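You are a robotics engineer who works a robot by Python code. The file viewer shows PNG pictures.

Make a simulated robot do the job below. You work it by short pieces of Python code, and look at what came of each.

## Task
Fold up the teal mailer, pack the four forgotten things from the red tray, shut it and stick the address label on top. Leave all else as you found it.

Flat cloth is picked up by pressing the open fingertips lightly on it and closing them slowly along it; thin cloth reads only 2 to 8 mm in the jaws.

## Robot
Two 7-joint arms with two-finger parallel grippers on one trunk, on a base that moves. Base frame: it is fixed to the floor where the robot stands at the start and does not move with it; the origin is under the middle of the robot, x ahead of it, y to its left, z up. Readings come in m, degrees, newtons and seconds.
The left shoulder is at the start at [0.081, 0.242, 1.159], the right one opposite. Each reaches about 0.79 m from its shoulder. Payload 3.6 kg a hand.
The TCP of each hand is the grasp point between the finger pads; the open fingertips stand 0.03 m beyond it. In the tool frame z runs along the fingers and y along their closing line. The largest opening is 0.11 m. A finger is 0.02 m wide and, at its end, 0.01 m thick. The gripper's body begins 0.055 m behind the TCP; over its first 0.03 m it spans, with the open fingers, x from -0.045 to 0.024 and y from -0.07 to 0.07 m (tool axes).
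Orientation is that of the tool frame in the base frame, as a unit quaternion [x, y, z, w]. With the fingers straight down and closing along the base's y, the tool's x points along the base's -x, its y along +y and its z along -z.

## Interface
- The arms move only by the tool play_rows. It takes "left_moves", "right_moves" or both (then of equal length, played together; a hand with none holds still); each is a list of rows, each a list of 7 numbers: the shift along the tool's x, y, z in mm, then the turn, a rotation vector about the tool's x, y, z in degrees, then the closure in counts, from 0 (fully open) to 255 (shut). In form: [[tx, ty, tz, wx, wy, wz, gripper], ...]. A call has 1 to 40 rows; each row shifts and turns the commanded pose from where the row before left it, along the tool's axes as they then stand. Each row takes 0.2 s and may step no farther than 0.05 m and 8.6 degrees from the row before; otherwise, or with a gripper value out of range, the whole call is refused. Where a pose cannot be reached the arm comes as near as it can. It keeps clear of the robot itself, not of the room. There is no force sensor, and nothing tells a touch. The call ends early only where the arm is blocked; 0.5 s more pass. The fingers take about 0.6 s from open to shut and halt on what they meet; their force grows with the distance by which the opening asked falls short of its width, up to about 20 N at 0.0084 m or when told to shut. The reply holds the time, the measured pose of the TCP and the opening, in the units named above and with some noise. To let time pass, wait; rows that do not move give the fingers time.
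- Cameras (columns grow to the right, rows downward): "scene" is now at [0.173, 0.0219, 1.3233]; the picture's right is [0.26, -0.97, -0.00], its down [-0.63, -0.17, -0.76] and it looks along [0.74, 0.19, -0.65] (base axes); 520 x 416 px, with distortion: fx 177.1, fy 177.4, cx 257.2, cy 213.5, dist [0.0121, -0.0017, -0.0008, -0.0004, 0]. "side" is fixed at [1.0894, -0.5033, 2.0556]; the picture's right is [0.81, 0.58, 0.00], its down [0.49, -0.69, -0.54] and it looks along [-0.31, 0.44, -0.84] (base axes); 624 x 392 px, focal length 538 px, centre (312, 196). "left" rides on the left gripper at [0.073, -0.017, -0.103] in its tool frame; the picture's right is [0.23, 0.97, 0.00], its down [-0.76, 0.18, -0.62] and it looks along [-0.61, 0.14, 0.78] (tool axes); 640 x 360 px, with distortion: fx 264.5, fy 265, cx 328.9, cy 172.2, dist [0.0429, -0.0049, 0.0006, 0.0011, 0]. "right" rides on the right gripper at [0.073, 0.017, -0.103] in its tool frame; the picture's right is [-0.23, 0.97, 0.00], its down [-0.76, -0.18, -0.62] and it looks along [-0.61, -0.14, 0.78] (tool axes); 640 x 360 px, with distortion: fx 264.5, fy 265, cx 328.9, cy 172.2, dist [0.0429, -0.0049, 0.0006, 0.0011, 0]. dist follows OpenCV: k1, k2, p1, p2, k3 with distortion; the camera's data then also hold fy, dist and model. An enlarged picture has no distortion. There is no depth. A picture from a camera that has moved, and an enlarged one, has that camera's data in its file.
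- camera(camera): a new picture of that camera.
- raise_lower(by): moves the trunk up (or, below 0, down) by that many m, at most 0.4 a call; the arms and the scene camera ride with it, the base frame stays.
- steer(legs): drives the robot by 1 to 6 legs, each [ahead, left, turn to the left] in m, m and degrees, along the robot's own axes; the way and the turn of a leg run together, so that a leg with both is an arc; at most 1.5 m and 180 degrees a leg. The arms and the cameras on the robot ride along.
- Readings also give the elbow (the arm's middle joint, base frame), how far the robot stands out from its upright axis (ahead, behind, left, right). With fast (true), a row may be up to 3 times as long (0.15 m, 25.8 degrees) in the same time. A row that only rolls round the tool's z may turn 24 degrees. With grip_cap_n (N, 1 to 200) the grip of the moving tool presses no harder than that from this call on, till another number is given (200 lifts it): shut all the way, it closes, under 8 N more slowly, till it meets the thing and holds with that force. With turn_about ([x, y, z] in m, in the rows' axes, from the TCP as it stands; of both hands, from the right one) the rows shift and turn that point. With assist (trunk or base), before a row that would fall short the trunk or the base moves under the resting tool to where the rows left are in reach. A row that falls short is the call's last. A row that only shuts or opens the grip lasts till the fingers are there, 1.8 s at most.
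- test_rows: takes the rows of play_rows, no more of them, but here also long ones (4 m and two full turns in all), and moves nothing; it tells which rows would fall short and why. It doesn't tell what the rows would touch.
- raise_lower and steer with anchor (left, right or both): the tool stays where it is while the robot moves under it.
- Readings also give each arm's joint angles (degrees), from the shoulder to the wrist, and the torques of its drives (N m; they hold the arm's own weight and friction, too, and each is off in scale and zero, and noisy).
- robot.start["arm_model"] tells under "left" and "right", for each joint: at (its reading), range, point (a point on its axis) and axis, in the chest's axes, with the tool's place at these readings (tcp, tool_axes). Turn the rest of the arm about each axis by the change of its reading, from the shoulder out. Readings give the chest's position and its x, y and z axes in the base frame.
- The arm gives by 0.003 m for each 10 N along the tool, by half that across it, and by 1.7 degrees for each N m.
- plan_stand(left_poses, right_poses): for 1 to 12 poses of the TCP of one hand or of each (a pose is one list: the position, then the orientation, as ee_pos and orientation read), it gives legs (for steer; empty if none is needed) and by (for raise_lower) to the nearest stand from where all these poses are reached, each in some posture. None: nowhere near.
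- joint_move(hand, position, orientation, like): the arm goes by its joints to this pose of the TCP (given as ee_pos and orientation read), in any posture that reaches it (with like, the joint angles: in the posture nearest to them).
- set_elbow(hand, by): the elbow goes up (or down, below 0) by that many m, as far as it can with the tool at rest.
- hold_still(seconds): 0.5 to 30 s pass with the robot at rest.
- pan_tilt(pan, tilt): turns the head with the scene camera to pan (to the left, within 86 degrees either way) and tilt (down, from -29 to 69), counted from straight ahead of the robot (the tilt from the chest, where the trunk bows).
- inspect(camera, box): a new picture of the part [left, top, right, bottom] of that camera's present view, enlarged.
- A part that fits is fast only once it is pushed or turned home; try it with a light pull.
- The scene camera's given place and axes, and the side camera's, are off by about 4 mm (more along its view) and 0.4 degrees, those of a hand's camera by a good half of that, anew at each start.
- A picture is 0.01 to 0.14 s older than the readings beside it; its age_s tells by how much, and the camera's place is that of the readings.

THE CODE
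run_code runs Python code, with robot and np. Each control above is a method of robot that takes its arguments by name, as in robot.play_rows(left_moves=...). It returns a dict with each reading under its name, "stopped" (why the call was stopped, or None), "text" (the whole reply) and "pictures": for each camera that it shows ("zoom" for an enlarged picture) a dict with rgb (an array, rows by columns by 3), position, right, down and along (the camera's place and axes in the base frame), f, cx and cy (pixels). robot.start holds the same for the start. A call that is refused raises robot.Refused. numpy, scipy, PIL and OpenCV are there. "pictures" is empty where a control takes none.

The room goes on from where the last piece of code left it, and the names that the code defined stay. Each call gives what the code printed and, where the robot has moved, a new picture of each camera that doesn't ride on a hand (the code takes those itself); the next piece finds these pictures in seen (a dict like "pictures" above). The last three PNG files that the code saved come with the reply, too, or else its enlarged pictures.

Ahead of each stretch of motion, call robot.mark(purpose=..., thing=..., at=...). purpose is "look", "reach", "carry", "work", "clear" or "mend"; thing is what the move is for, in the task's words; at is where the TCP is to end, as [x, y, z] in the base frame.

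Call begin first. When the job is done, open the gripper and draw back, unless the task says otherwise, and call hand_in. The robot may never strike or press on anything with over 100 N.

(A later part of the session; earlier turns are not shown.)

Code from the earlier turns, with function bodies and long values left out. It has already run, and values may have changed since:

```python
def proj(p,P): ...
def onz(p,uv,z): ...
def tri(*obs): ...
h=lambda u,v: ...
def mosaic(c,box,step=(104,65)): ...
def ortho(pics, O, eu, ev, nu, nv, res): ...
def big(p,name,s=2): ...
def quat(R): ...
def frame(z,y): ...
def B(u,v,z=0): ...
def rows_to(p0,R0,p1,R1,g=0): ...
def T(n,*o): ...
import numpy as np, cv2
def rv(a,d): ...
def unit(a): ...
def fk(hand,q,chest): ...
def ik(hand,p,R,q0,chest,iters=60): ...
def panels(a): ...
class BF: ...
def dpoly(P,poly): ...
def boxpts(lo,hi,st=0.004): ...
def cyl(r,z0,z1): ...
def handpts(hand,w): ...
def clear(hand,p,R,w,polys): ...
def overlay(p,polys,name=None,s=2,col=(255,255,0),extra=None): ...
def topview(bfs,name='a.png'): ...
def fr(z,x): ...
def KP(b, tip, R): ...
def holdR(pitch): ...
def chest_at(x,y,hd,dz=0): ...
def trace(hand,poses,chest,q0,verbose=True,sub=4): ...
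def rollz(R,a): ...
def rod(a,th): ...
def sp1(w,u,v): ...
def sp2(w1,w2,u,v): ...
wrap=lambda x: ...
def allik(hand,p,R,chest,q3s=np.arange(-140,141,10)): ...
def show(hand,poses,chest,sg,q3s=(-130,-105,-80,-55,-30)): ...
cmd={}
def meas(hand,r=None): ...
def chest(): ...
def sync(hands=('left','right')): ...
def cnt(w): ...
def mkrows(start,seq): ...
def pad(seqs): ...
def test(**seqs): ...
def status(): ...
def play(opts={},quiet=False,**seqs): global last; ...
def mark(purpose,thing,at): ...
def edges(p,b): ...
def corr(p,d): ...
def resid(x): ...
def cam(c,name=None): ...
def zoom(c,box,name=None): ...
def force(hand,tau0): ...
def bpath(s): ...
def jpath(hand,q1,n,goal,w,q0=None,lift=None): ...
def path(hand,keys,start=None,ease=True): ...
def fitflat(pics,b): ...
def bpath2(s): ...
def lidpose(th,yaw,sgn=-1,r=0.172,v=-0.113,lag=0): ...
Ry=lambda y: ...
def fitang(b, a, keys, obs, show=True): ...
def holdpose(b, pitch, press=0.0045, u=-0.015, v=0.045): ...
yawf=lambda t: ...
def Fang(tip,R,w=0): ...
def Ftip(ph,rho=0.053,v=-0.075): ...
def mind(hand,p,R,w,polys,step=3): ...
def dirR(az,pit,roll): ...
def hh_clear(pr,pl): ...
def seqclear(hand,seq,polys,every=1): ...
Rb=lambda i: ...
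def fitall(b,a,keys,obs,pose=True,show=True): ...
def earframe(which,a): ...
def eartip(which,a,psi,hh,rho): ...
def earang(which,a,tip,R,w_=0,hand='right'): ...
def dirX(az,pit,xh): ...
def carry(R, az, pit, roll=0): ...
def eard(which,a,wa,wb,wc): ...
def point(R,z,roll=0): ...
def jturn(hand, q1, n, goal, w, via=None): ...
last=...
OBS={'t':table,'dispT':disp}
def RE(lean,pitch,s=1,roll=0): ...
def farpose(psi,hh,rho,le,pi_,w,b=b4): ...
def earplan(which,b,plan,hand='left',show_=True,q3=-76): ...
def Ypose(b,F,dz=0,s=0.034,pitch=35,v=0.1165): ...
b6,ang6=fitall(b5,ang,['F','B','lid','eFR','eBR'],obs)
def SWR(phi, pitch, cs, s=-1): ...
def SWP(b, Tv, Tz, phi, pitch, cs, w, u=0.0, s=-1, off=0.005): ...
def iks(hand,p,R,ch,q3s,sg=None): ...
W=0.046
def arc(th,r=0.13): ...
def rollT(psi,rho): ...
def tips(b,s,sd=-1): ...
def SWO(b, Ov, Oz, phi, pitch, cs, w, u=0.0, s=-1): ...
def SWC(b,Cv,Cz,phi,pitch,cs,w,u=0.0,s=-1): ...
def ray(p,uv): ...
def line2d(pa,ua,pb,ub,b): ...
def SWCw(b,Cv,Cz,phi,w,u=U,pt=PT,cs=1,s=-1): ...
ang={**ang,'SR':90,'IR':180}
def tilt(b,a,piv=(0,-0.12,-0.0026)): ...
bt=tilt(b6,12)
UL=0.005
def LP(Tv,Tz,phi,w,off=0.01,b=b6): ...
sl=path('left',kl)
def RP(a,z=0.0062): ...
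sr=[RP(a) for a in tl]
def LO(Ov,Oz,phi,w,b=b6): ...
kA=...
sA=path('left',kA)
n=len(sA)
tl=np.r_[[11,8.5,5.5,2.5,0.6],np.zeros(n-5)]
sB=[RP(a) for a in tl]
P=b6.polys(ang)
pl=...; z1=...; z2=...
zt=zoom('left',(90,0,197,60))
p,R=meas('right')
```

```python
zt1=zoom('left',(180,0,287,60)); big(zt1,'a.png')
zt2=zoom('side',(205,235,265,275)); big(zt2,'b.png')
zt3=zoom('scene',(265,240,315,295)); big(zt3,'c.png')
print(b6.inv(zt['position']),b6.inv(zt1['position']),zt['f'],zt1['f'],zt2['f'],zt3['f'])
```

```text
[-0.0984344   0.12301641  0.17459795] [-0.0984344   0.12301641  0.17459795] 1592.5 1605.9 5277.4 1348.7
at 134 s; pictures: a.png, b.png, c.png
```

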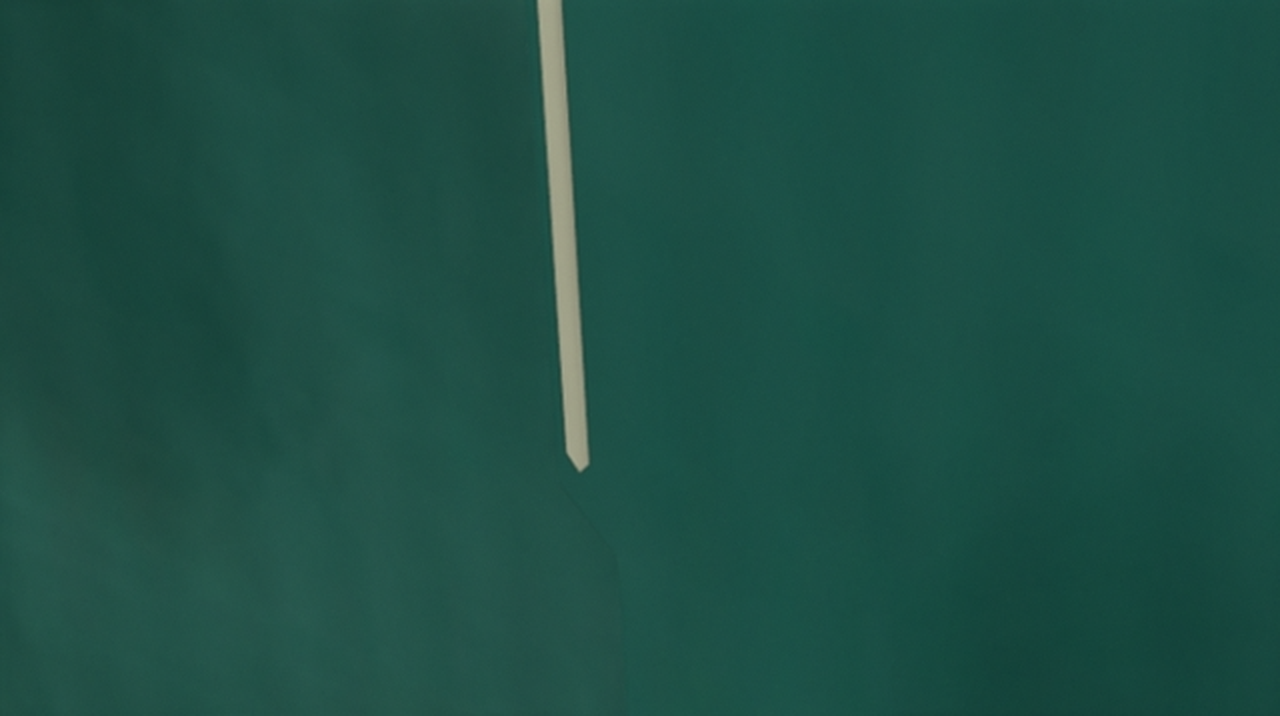

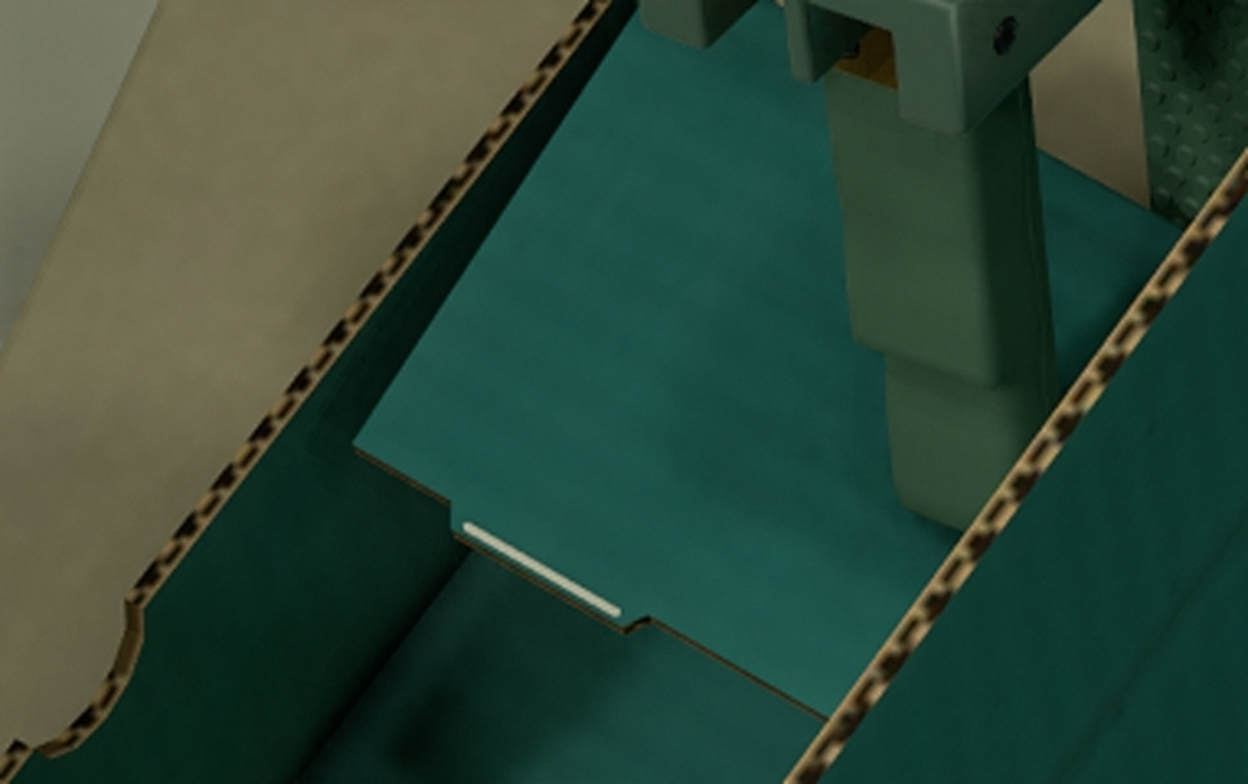

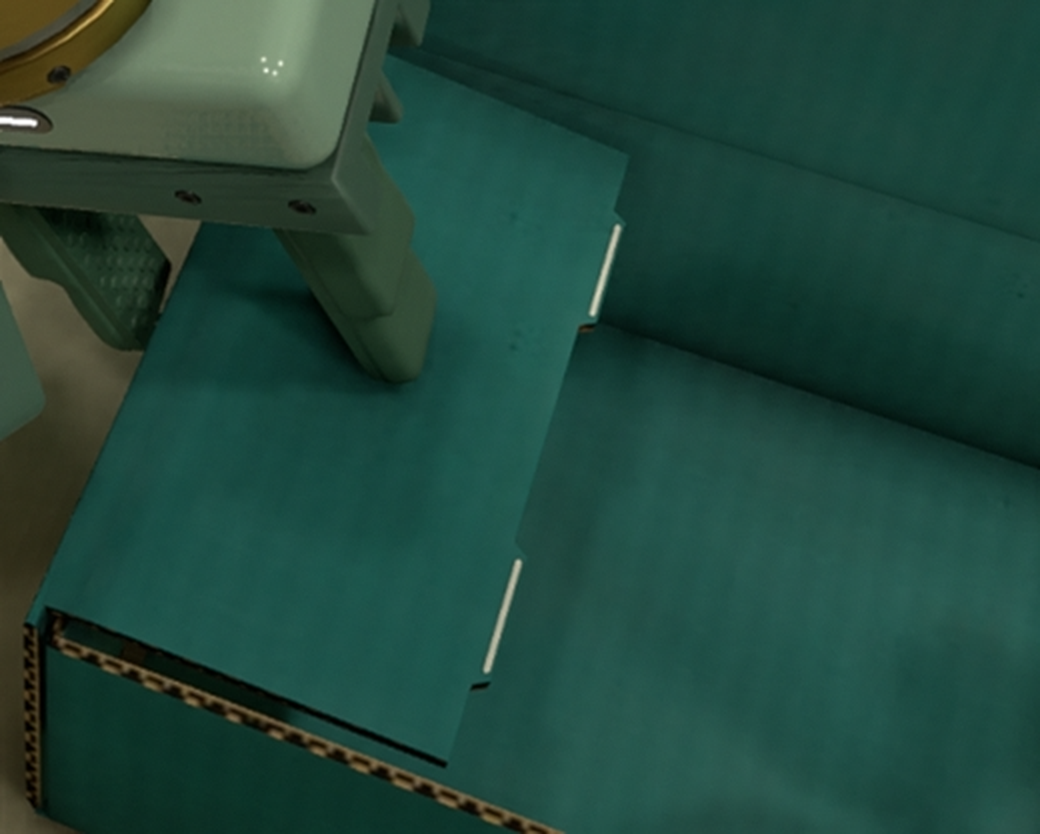

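```python
def LC(Cv,Cz,phi,w,pt=13,u=UL,b=b6): return SWCw(b,Cv,Cz,phi,w,u=u,pt=pt,cs=-1,s=1)
kC=[(*LO(0.1208,0.042,76,0.044),2),(*LO(0.1205,0.026,83,0.043),2),(*LO(0.1205,0.0100,89,0.039),3)]
sC=path('left',kC)+[LC(0.1025,0.0102,89.3,0.035),LC(0.1042,0.0102,89.5,0.029),LC(0.1062,0.0102,89.6,0.023),LC(0.1072,0.0102,89.6,0.020)]
if test(left=sC):
    mark('work','left inner wall of the teal mailer',sC[-1][0])
    play(left=sC)
    p,R=meas('left'); print([x.round(4) for x in tips(b6,(p,R,last['left_gripper_width']),1)])
    big(cam('left'),'a.png'); big(zoom('scene',(230,220,320,310)),'b.png'); big(zoom('side',(190,200,300,280)),'c.png')
```

```text
left_moves 11 max step 9 mm 3.7 deg
every row is in reach
t 136.4 stopped: None chest [0.234, -0.2327, 1.1628]
left [ 0.6309 -0.086   0.8401] err mm [-0.6 -1.1 -2.3] deg [-0.8  0.3  0.1] w 0.0264 q [82, 25, -92, 103, 88, -95, 103] tau [19.49, 0.16, 4.8, -0.17, -0.7, -0.66, -0.03]
right [ 0.6329 -0.3099  0.8411] err mm [ 1.3 -1.3  2.7] deg [-0.2 -0.2 -0.2] w 0.009 q [78, 42, -92, 120, -157, 101, 58] tau [10.39, -0.14, 4.81, 1.81, 0.04, -0.29, 0.09]
[array([0.0041, 0.0925, 0.0081]), array([0.0041, 0.1189, 0.0076])]
at 136 s; pictures: scene, side, a.png, b.png, c.png
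```

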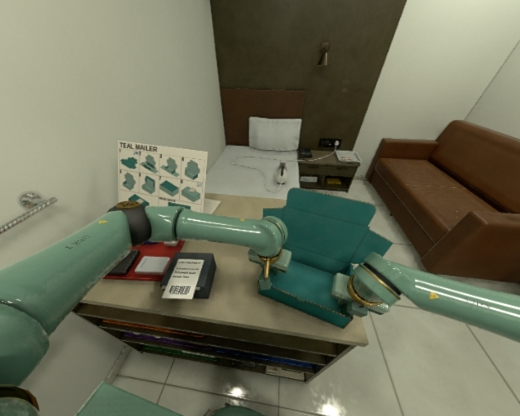

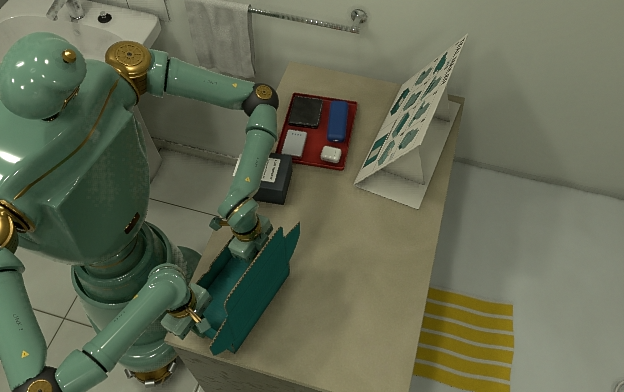

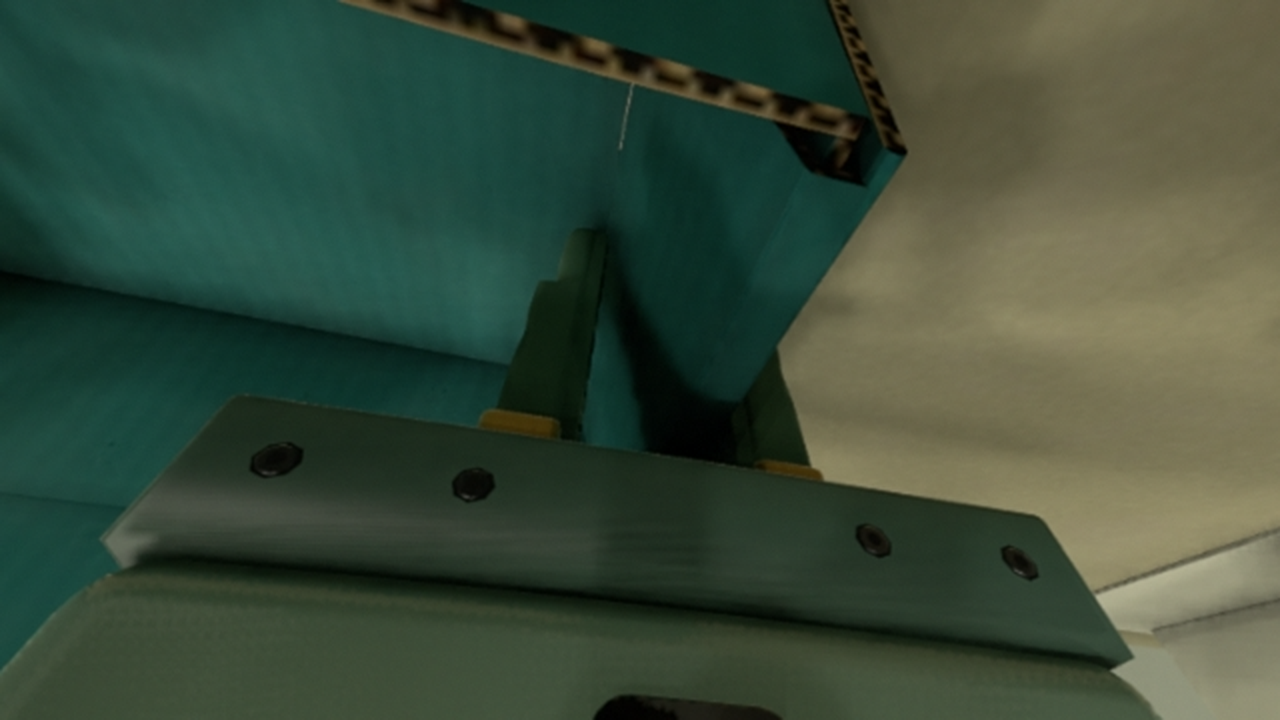

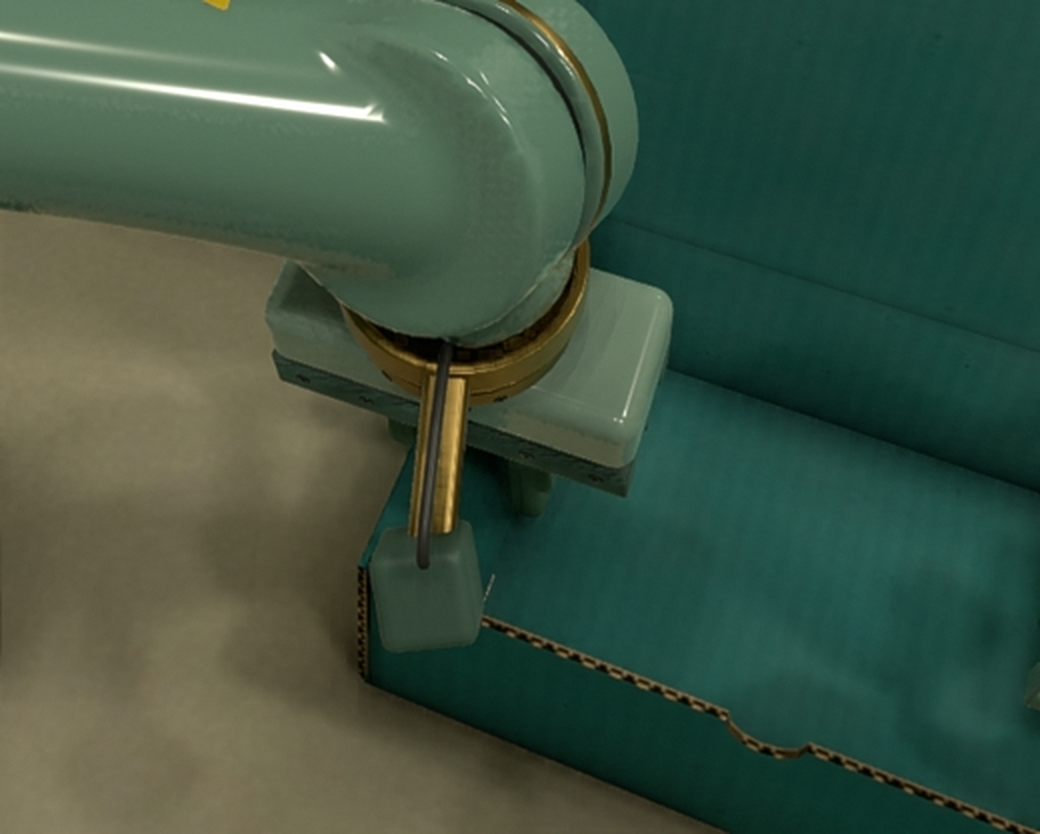

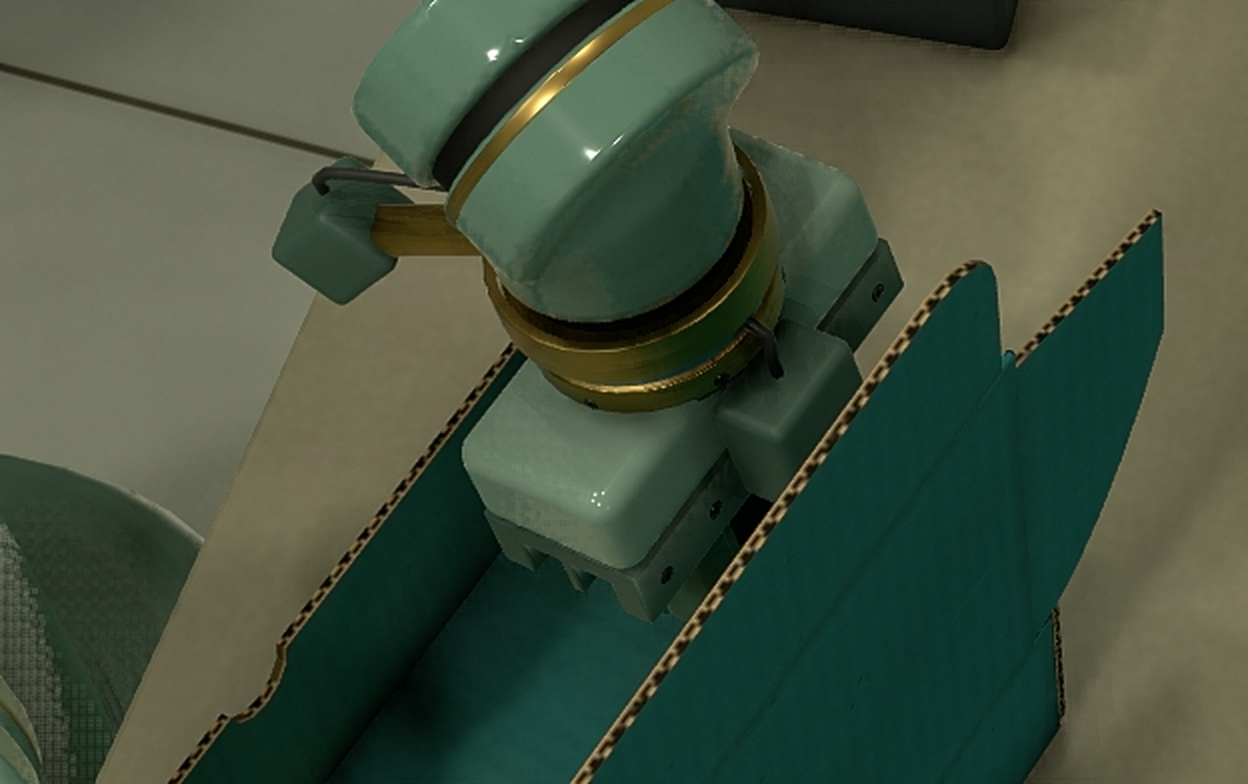

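```python
play(left=[LC(0.1085,0.0108,89.6,0.014),LC(0.1102,0.011,89.6,0.009),LC(0.1112,0.011,89.6,0.007)])
if last['left_gripper_width']<0.020:
    play(left=[LC(0.1132,0.011,89.8,0.002),LC(0.1147,0.011,90,0.0),LC(0.1147,0.011,90,0.0)])
p,R=meas('left'); print([x.round(4) for x in tips(b6,(p,R,last['left_gripper_width']),1)])
big(cam('left'),'a.png'); big(zoom('left',(330,0,490,110)),'b.png'); big(zoom('scene',(230,220,320,310)),'c.png')
```

```text
t 137.5 stopped: None chest [0.234, -0.2328, 1.1628]
left [ 0.6316 -0.0821  0.8426] err mm [ 0.4 -1.2 -0.6] deg [-0.6  0.1  0.2] w 0.0173 q [82, 25, -92, 104, 88, -95, 103] tau [18.87, 1.24, 4.52, 0.55, -0.42, -0.74, -0.01]
right [ 0.6329 -0.3097  0.8411] err mm [ 1.3 -1.1  2.7] deg [-0.2 -0.2 -0.2] w 0.009 q [78, 42, -92, 120, -157, 101, 58] tau [11.63, -0.43, 4.28, 1.79, -0.04, 0.13, 0.2]
t 138.8 stopped: None chest [0.2341, -0.2327, 1.1628]
left [ 0.63   -0.0777  0.8419] err mm [-1.  -0.1 -1.3] deg [0.1 0.1 0.1] w 0.0087 q [82, 26, -93, 104, 88, -96, 103] tau [17.87, 0.36, 4.79, 0.31, -0.17, -0.28, 0.08]
right [ 0.6327 -0.3095  0.8411] err mm [ 1.1 -0.9  2.7] deg [-0.2 -0.1 -0.1] w 0.009 q [78, 42, -92, 120, -157, 101, 58] tau [11.02, 0.13, 4.22, 1.39, -0.06, 0.0, 0.24]
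[array([0.004 , 0.1104, 0.0096]), array([0.004 , 0.1191, 0.0097])]
at 139 s; pictures: scene, side, a.png, b.png, c.png
```

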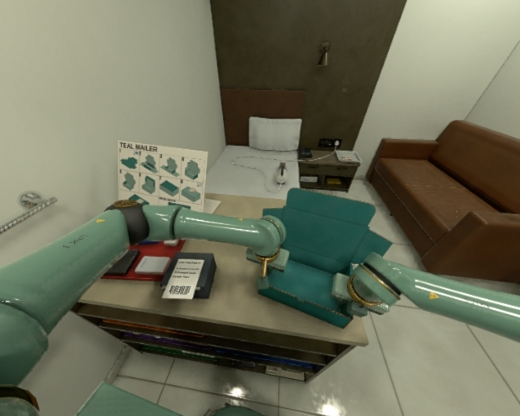

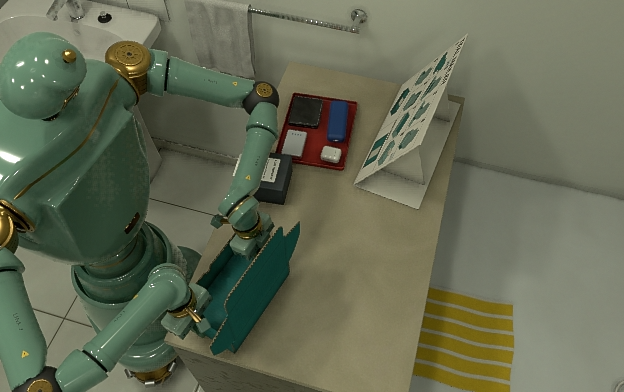

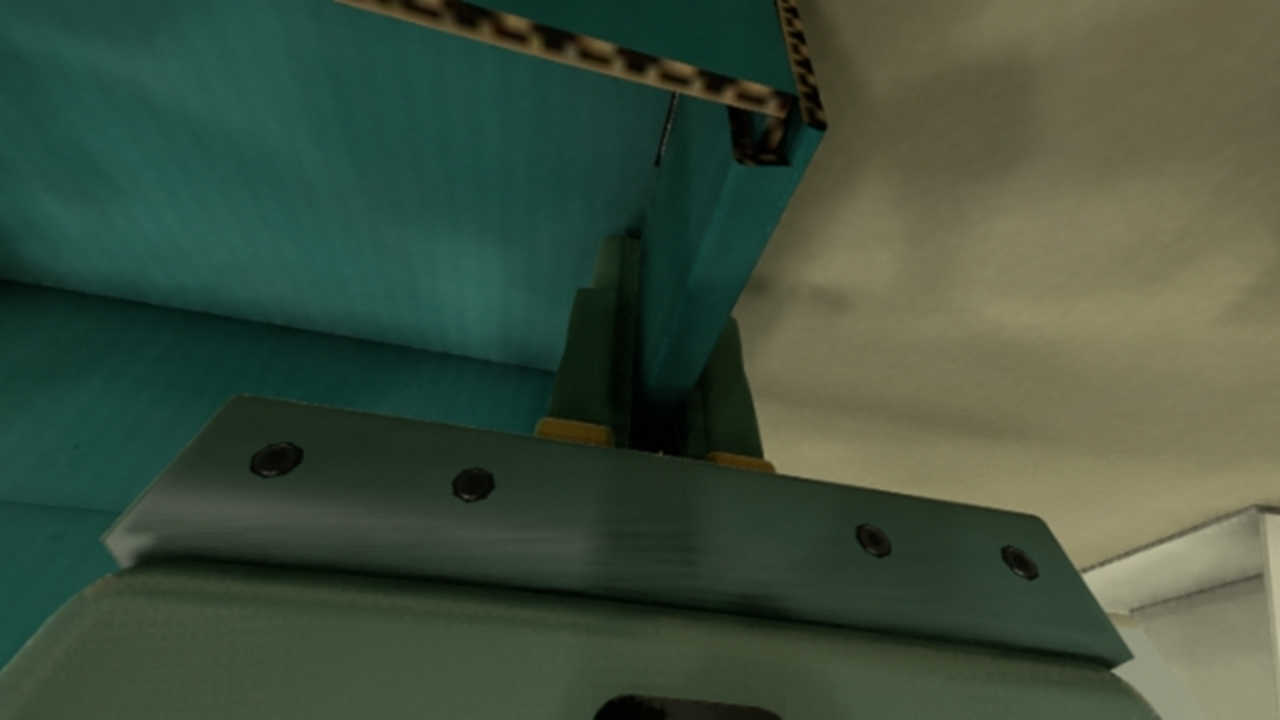

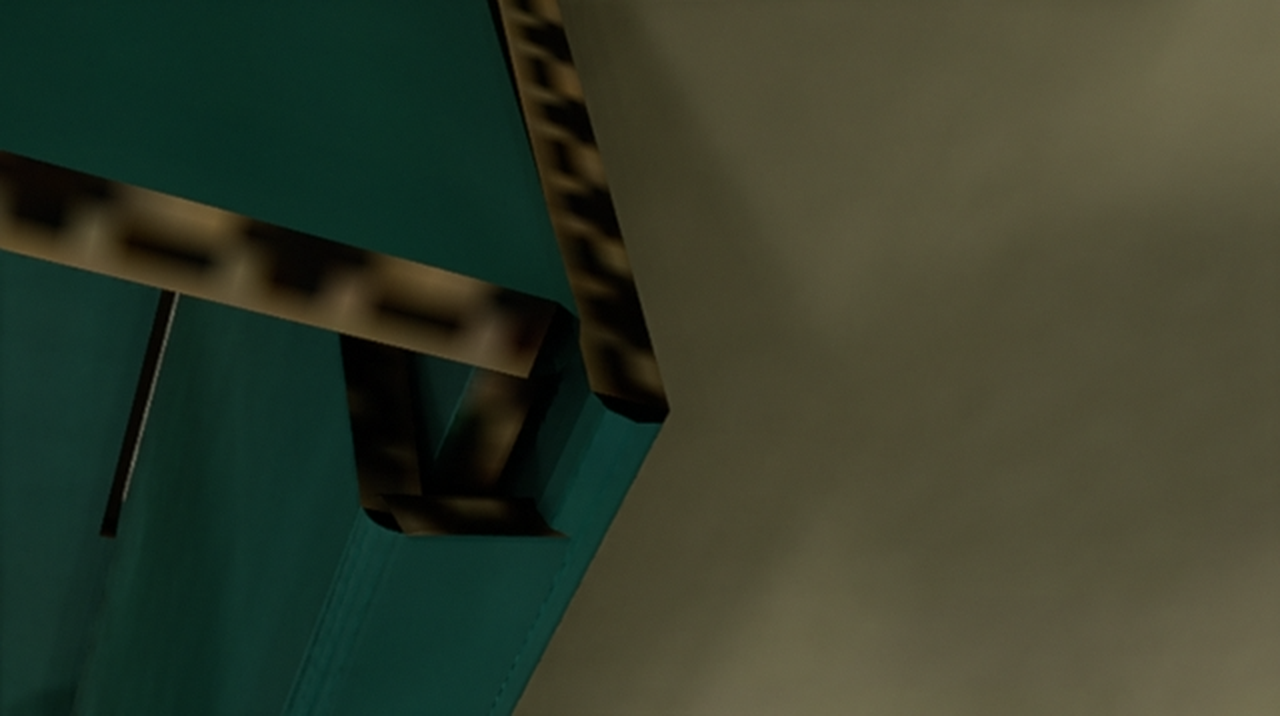

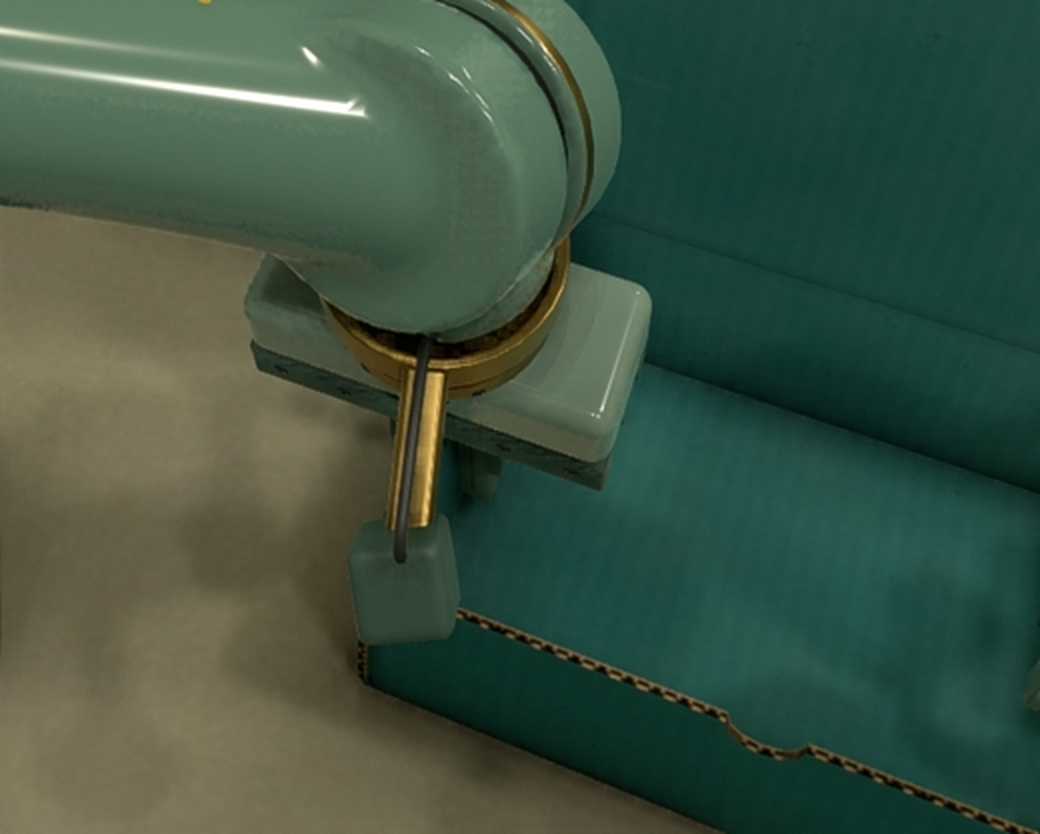

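```python
b7=BF(0.632,-0.140,12.0)
def rel(b,pose): return b.inv(pose[0]),b.R.T@pose[1],pose[2]
def ab(b,r,dz=0): return b.p(*r[0])+[0,0,dz],b.R@r[1],r[2]
rL=rel(b6,cmd['left']); rR=rel(b6,cmd['right'])
ch=chest()
for pit,phi in ((13,89.6),(22,88),(30,88),(30,84)):
    p,R,w=SWCw(b7,0.1155,0.009,phi,0.0,u=0.0,pt=pit); print(pit,phi,iks('right',p,R,ch,[-135,-120,-105,-90],1))
n=6; sl=[];sr=[]
for i in range(1,n+1):
    s=i/n; s=s*s*(3-2*s); bb=BF(*(b6.c[:2]+(b7.c[:2]-b6.c[:2])*s),b6.hd+(b7.hd-b6.hd)*s); dz=0.004*np.sin(np.pi*min(1,(i)/n))**0.5 if i<n else 0
    sl.append(ab(bb,rL,dz)); sr.append(ab(bb,rR,dz))
test(left=sl,right=sr)
s_=[SWCw(b7,0.1155,0.009,88,0.0075,u=-0.012+0.0006*(pt-13),pt=pt) for pt in (17,22,26,30)]
test(right=sr+s_)
```

```text
13 89.6 [[115, 18, -135, 111, -122, 56, 83], [103, 27, -120, 111, -133, 73, 72], [91, 31, -105, 111, -143, 87, 61], [78, 33, -90, 111, -155, 100, 50]]
22 88 [[113, 20, -135, 117, -143, 61, 97], [101, 29, -120, 117, -150, 76, 81], [88, 33, -105, 117, -158, 88, 68], [74, 35, -90, 117, -167, 99, 55]]
30 88 [[110, 20, -135, 121, -159, 71, 104], [97, 29, -120, 121, -166, 83, 86], [84, 34, -105, 121, -173, 93, 71], [70, 35, -90, 121, 179, 102, 57]]
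30 84 [[109, 23, -135, 122, -162, 67, 106], [97, 32, -120, 122, -166, 78, 89], [83, 37, -105, 122, -172, 88, 74], [70, 38, -90, 122, -178, 96, 61]]
left_moves 6 max step 13 mm 1.8 deg
right_moves 6 max step 13 mm 1.8 deg
every row is in reach
right_moves 10 max step 13 mm 5.0 deg
every row is in reach
at 139 s; pictures: scene, side
```

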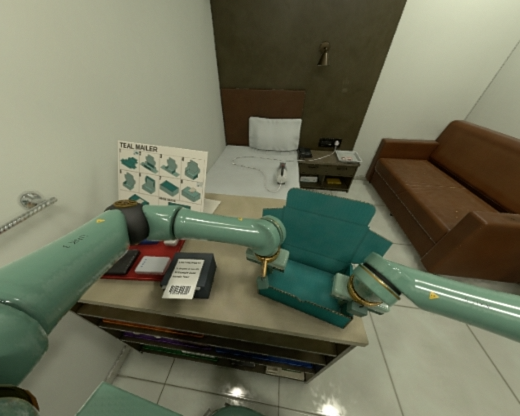

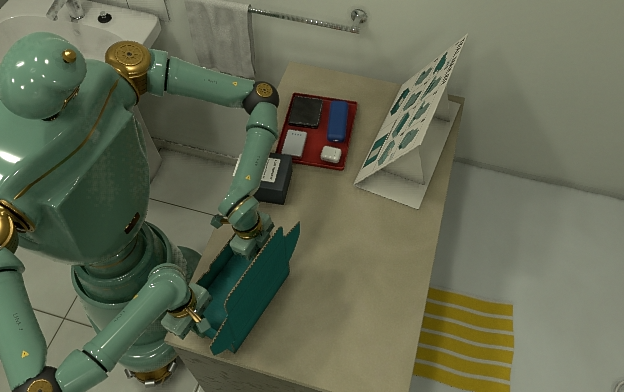

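```python
def setw(s,w,dz=0): return (s[0]+[0,0,dz],s[1],w)
sl2=sl+[setw(sl[-1],0.0055,-0.001),setw(sl[-1],0.0055,-0.0035),setw(sl[-1],0.0055,-0.0055),setw(sl[-1],0.0055,-0.0055)]
sr2=sr+[setw(sr[-1],0.0,-0.0),setw(sr[-1],0.0,-0.0005),setw(sr[-1],0.0,-0.0005),setw(sr[-1],0.0,-0.0005)]
mark('carry','teal mailer',sl2[-1][0])
play(left=sl2,right=sr2)
ang={**ang,'SL':90,'IL':180}
z1=zoom('scene',(210,170,420,340)); z2=zoom('side',(150,180,360,380))
overlay(z1,b7.polys(ang),'a.png'); overlay(z2,b7.polys(ang),'b.png'); big(zoom('left',(330,0,490,110)),'c.png')
p,R=meas('left'); print([x.round(4) for x in tips(b7,(p,R,last['left_gripper_width']),1)])
p,R=meas('right'); print([x.round(4) for x in tips(b7,(p,R,last['right_gripper_width']))])
```

```text
t 141.0 stopped: None chest [0.2329, -0.2322, 1.162]
left [ 0.6054 -0.0301  0.8405] err mm [-1.  -1.9  4.3] deg [-0.2 -0.3 -0. ] w 0.0097 q [82, 34, -94, 111, 87, -96, 110] tau [11.91, 1.42, 2.73, -0.6, 0.1, -0.06, 0.22]
right [ 0.637  -0.2578  0.841 ] err mm [-0.7 -0.7  4.6] deg [-0.1 -0.1 -0.2] w 0.009 q [82, 33, -95, 114, -152, 97, 55] tau [9.9, -2.22, 3.27, 1.81, 0.44, -0.6, 0.02]
[array([0.0037, 0.1081, 0.0098]), array([0.0037, 0.1178, 0.0098])]
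[array([-0.0128, -0.1117,  0.0103]), array([-0.0128, -0.1207,  0.0103])]
at 141 s; pictures: scene, side, a.png, b.png, c.png
```

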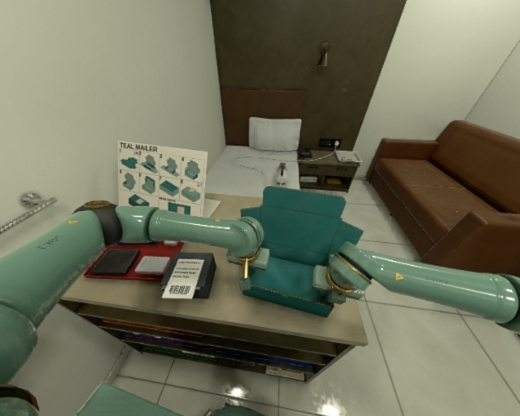

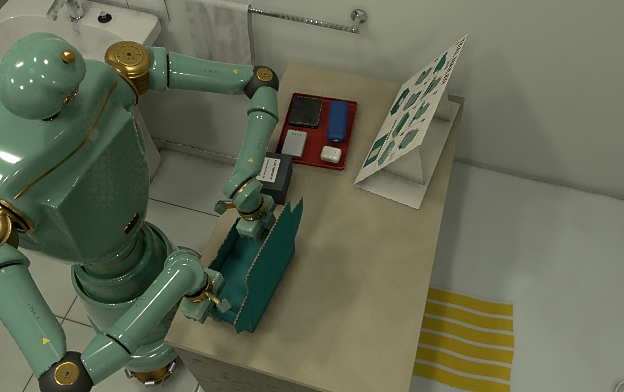

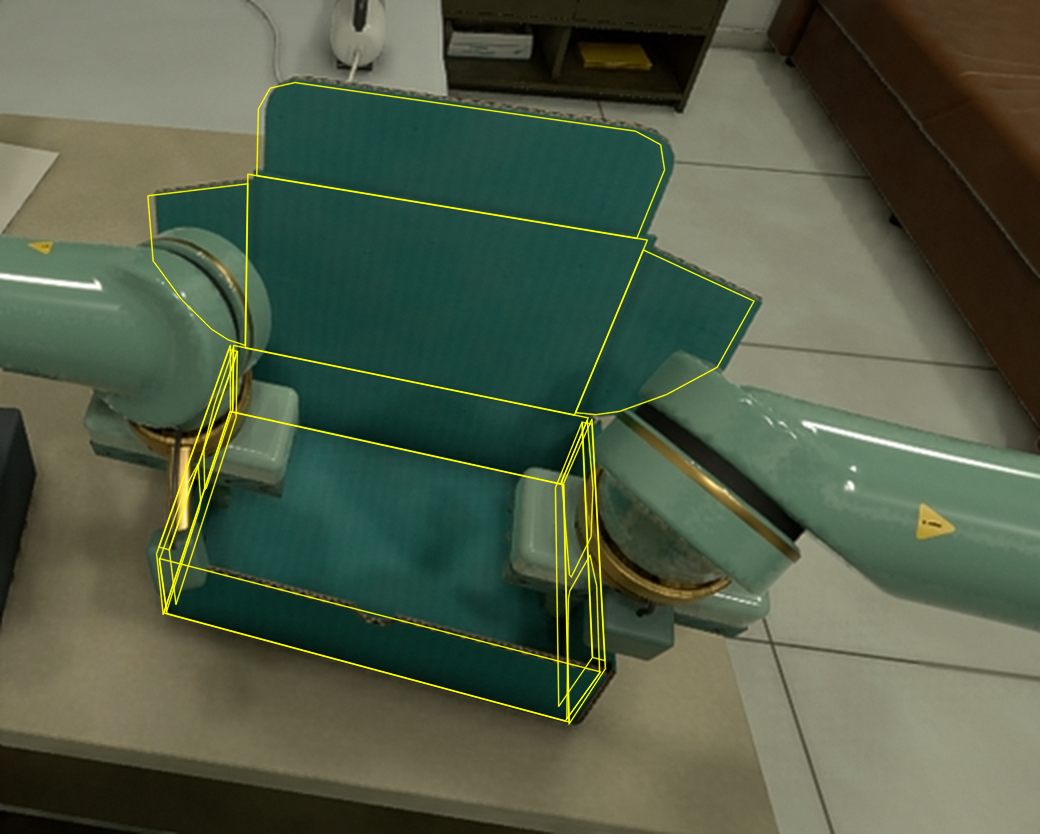

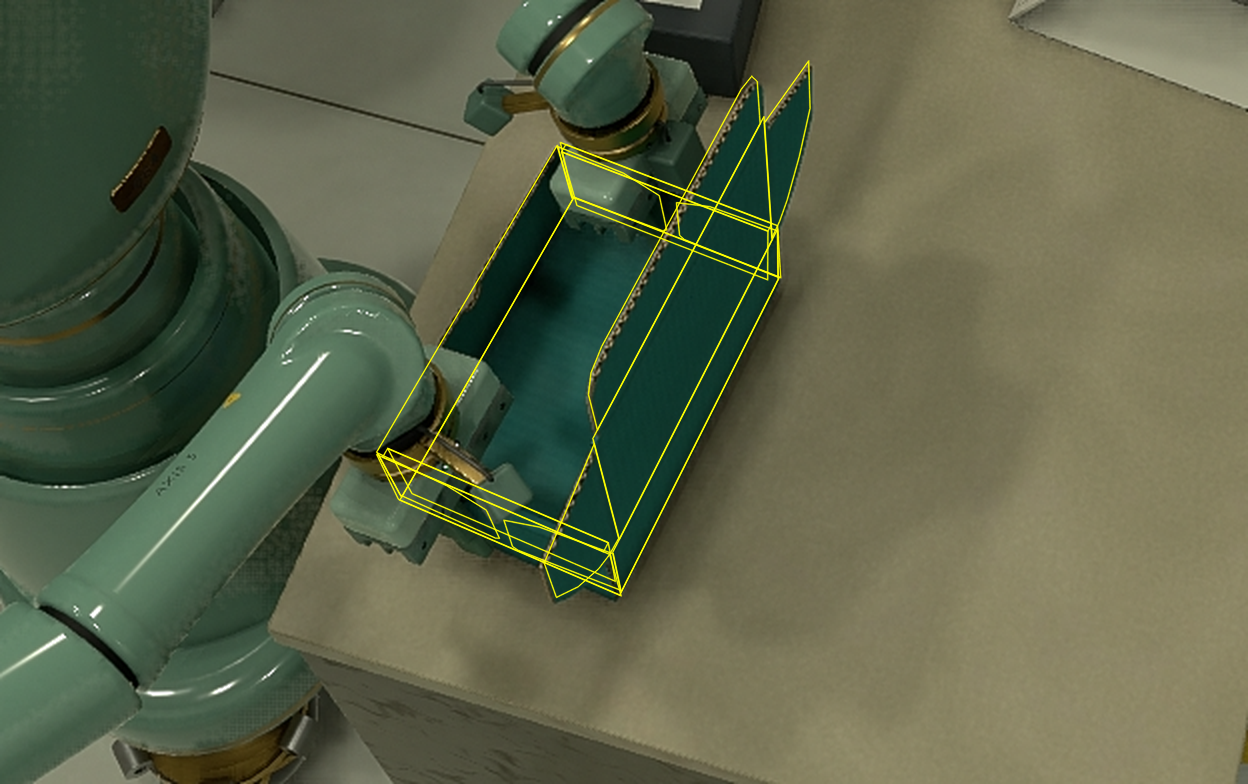

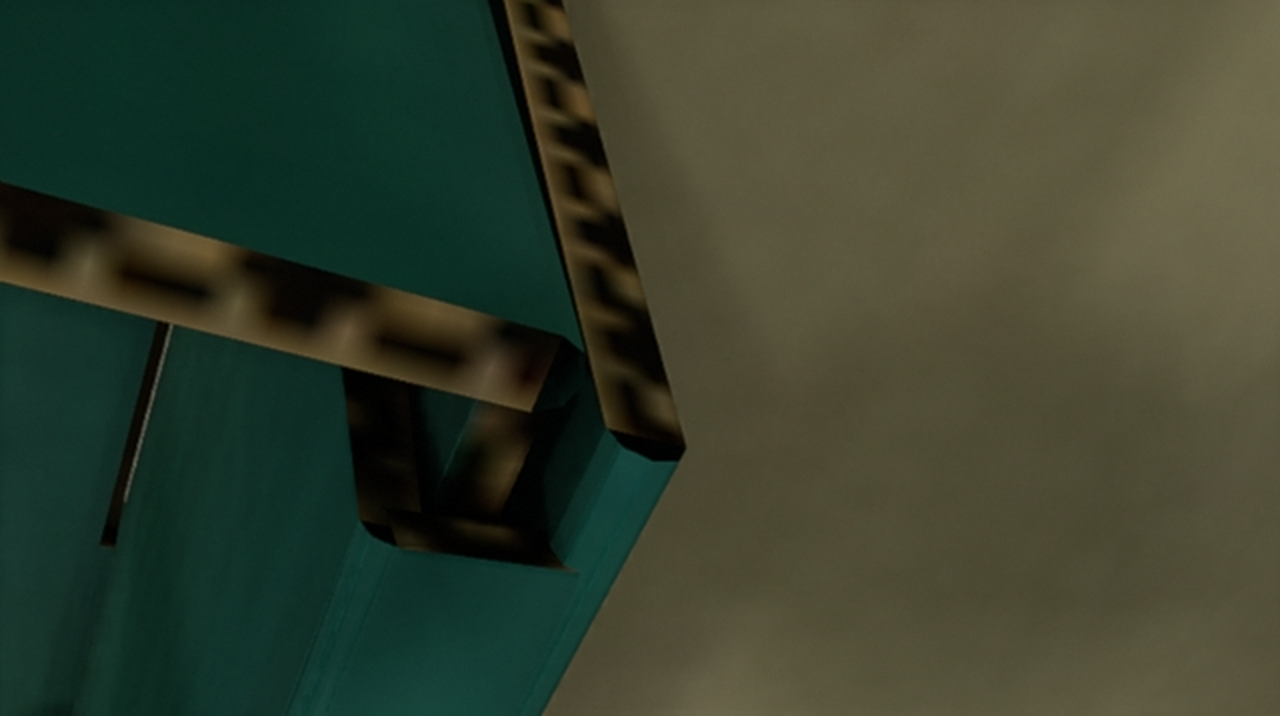

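```python
b7=BF(*(b7.c[:2]-0.0016*b7.R[:2,1]),12.0)
def RC(Cv,Cz,w,u=-0.010,phi=89.6,b=None): return SWCw(b or b7,Cv,Cz,phi,w,u=u)
def LCb(Cv,Cz,w,u=0.004,phi=90,b=None): return LC(Cv,Cz,phi,w,u=u,b=b or b7)
kl=[(*LCb(0.1147,0.009,0.022),2),(*LCb(0.1147,0.088,0.022),4),(*LCb(0.1135,0.086,0.0),2)]
kr=[(*RC(0.1147,0.008,0.022,u=-0.012),2),(*RC(0.1147,0.088,0.022),4),(*RC(0.1135,0.086,0.0),2)]
sl=path('left',kl); sr=path('right',kr); print(len(sl),len(sr))
sl[0]=setw(sl[0],0.018); sr[0]=setw(sr[0],0.018)
if test(left=sl,right=sr):
    mark('reach','tops of the side walls of the teal mailer',sl[-1][0])
    play(left=sl,right=sr)
    pl=cam('left'); pr=cam('right')
    overlay(pl,{k:v for k,v in b7.polys(ang).items() if k in('base','brL','brR')},'a.png'); overlay(pr,{k:v for k,v in b7.polys(ang).items() if k in('base','brL','brR')},'b.png'); big(zoom('scene',(230,220,380,330)),'c.png')
```

```text
8 8
left_moves 8 max step 27 mm 0.0 deg
right_moves 8 max step 27 mm 0.0 deg
every row is in reach
t 142.9 stopped: None chest [0.2336, -0.2308, 1.1607]
left [ 0.6054 -0.0327  0.9144] err mm [-0.6 -1.6 -2.3] deg [0.1 0.3 0.1] w 0.0 q [92, 35, -92, 116, 101, -103, 114] tau [18.83, 0.1, 5.6, -0.17, -0.42, -0.11, 0.16]
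right [ 0.6385 -0.2572  0.9168] err mm [-1.1 -0.9  0.1] deg [-0.1 -0.3 -0.2] w 0.0002 q [91, 34, -91, 119, -146, 105, 52] tau [14.39, -1.28, 5.94, 0.8, -0.27, -0.05, 0.13]
at 143 s; pictures: scene, side, a.png, b.png, c.png
```

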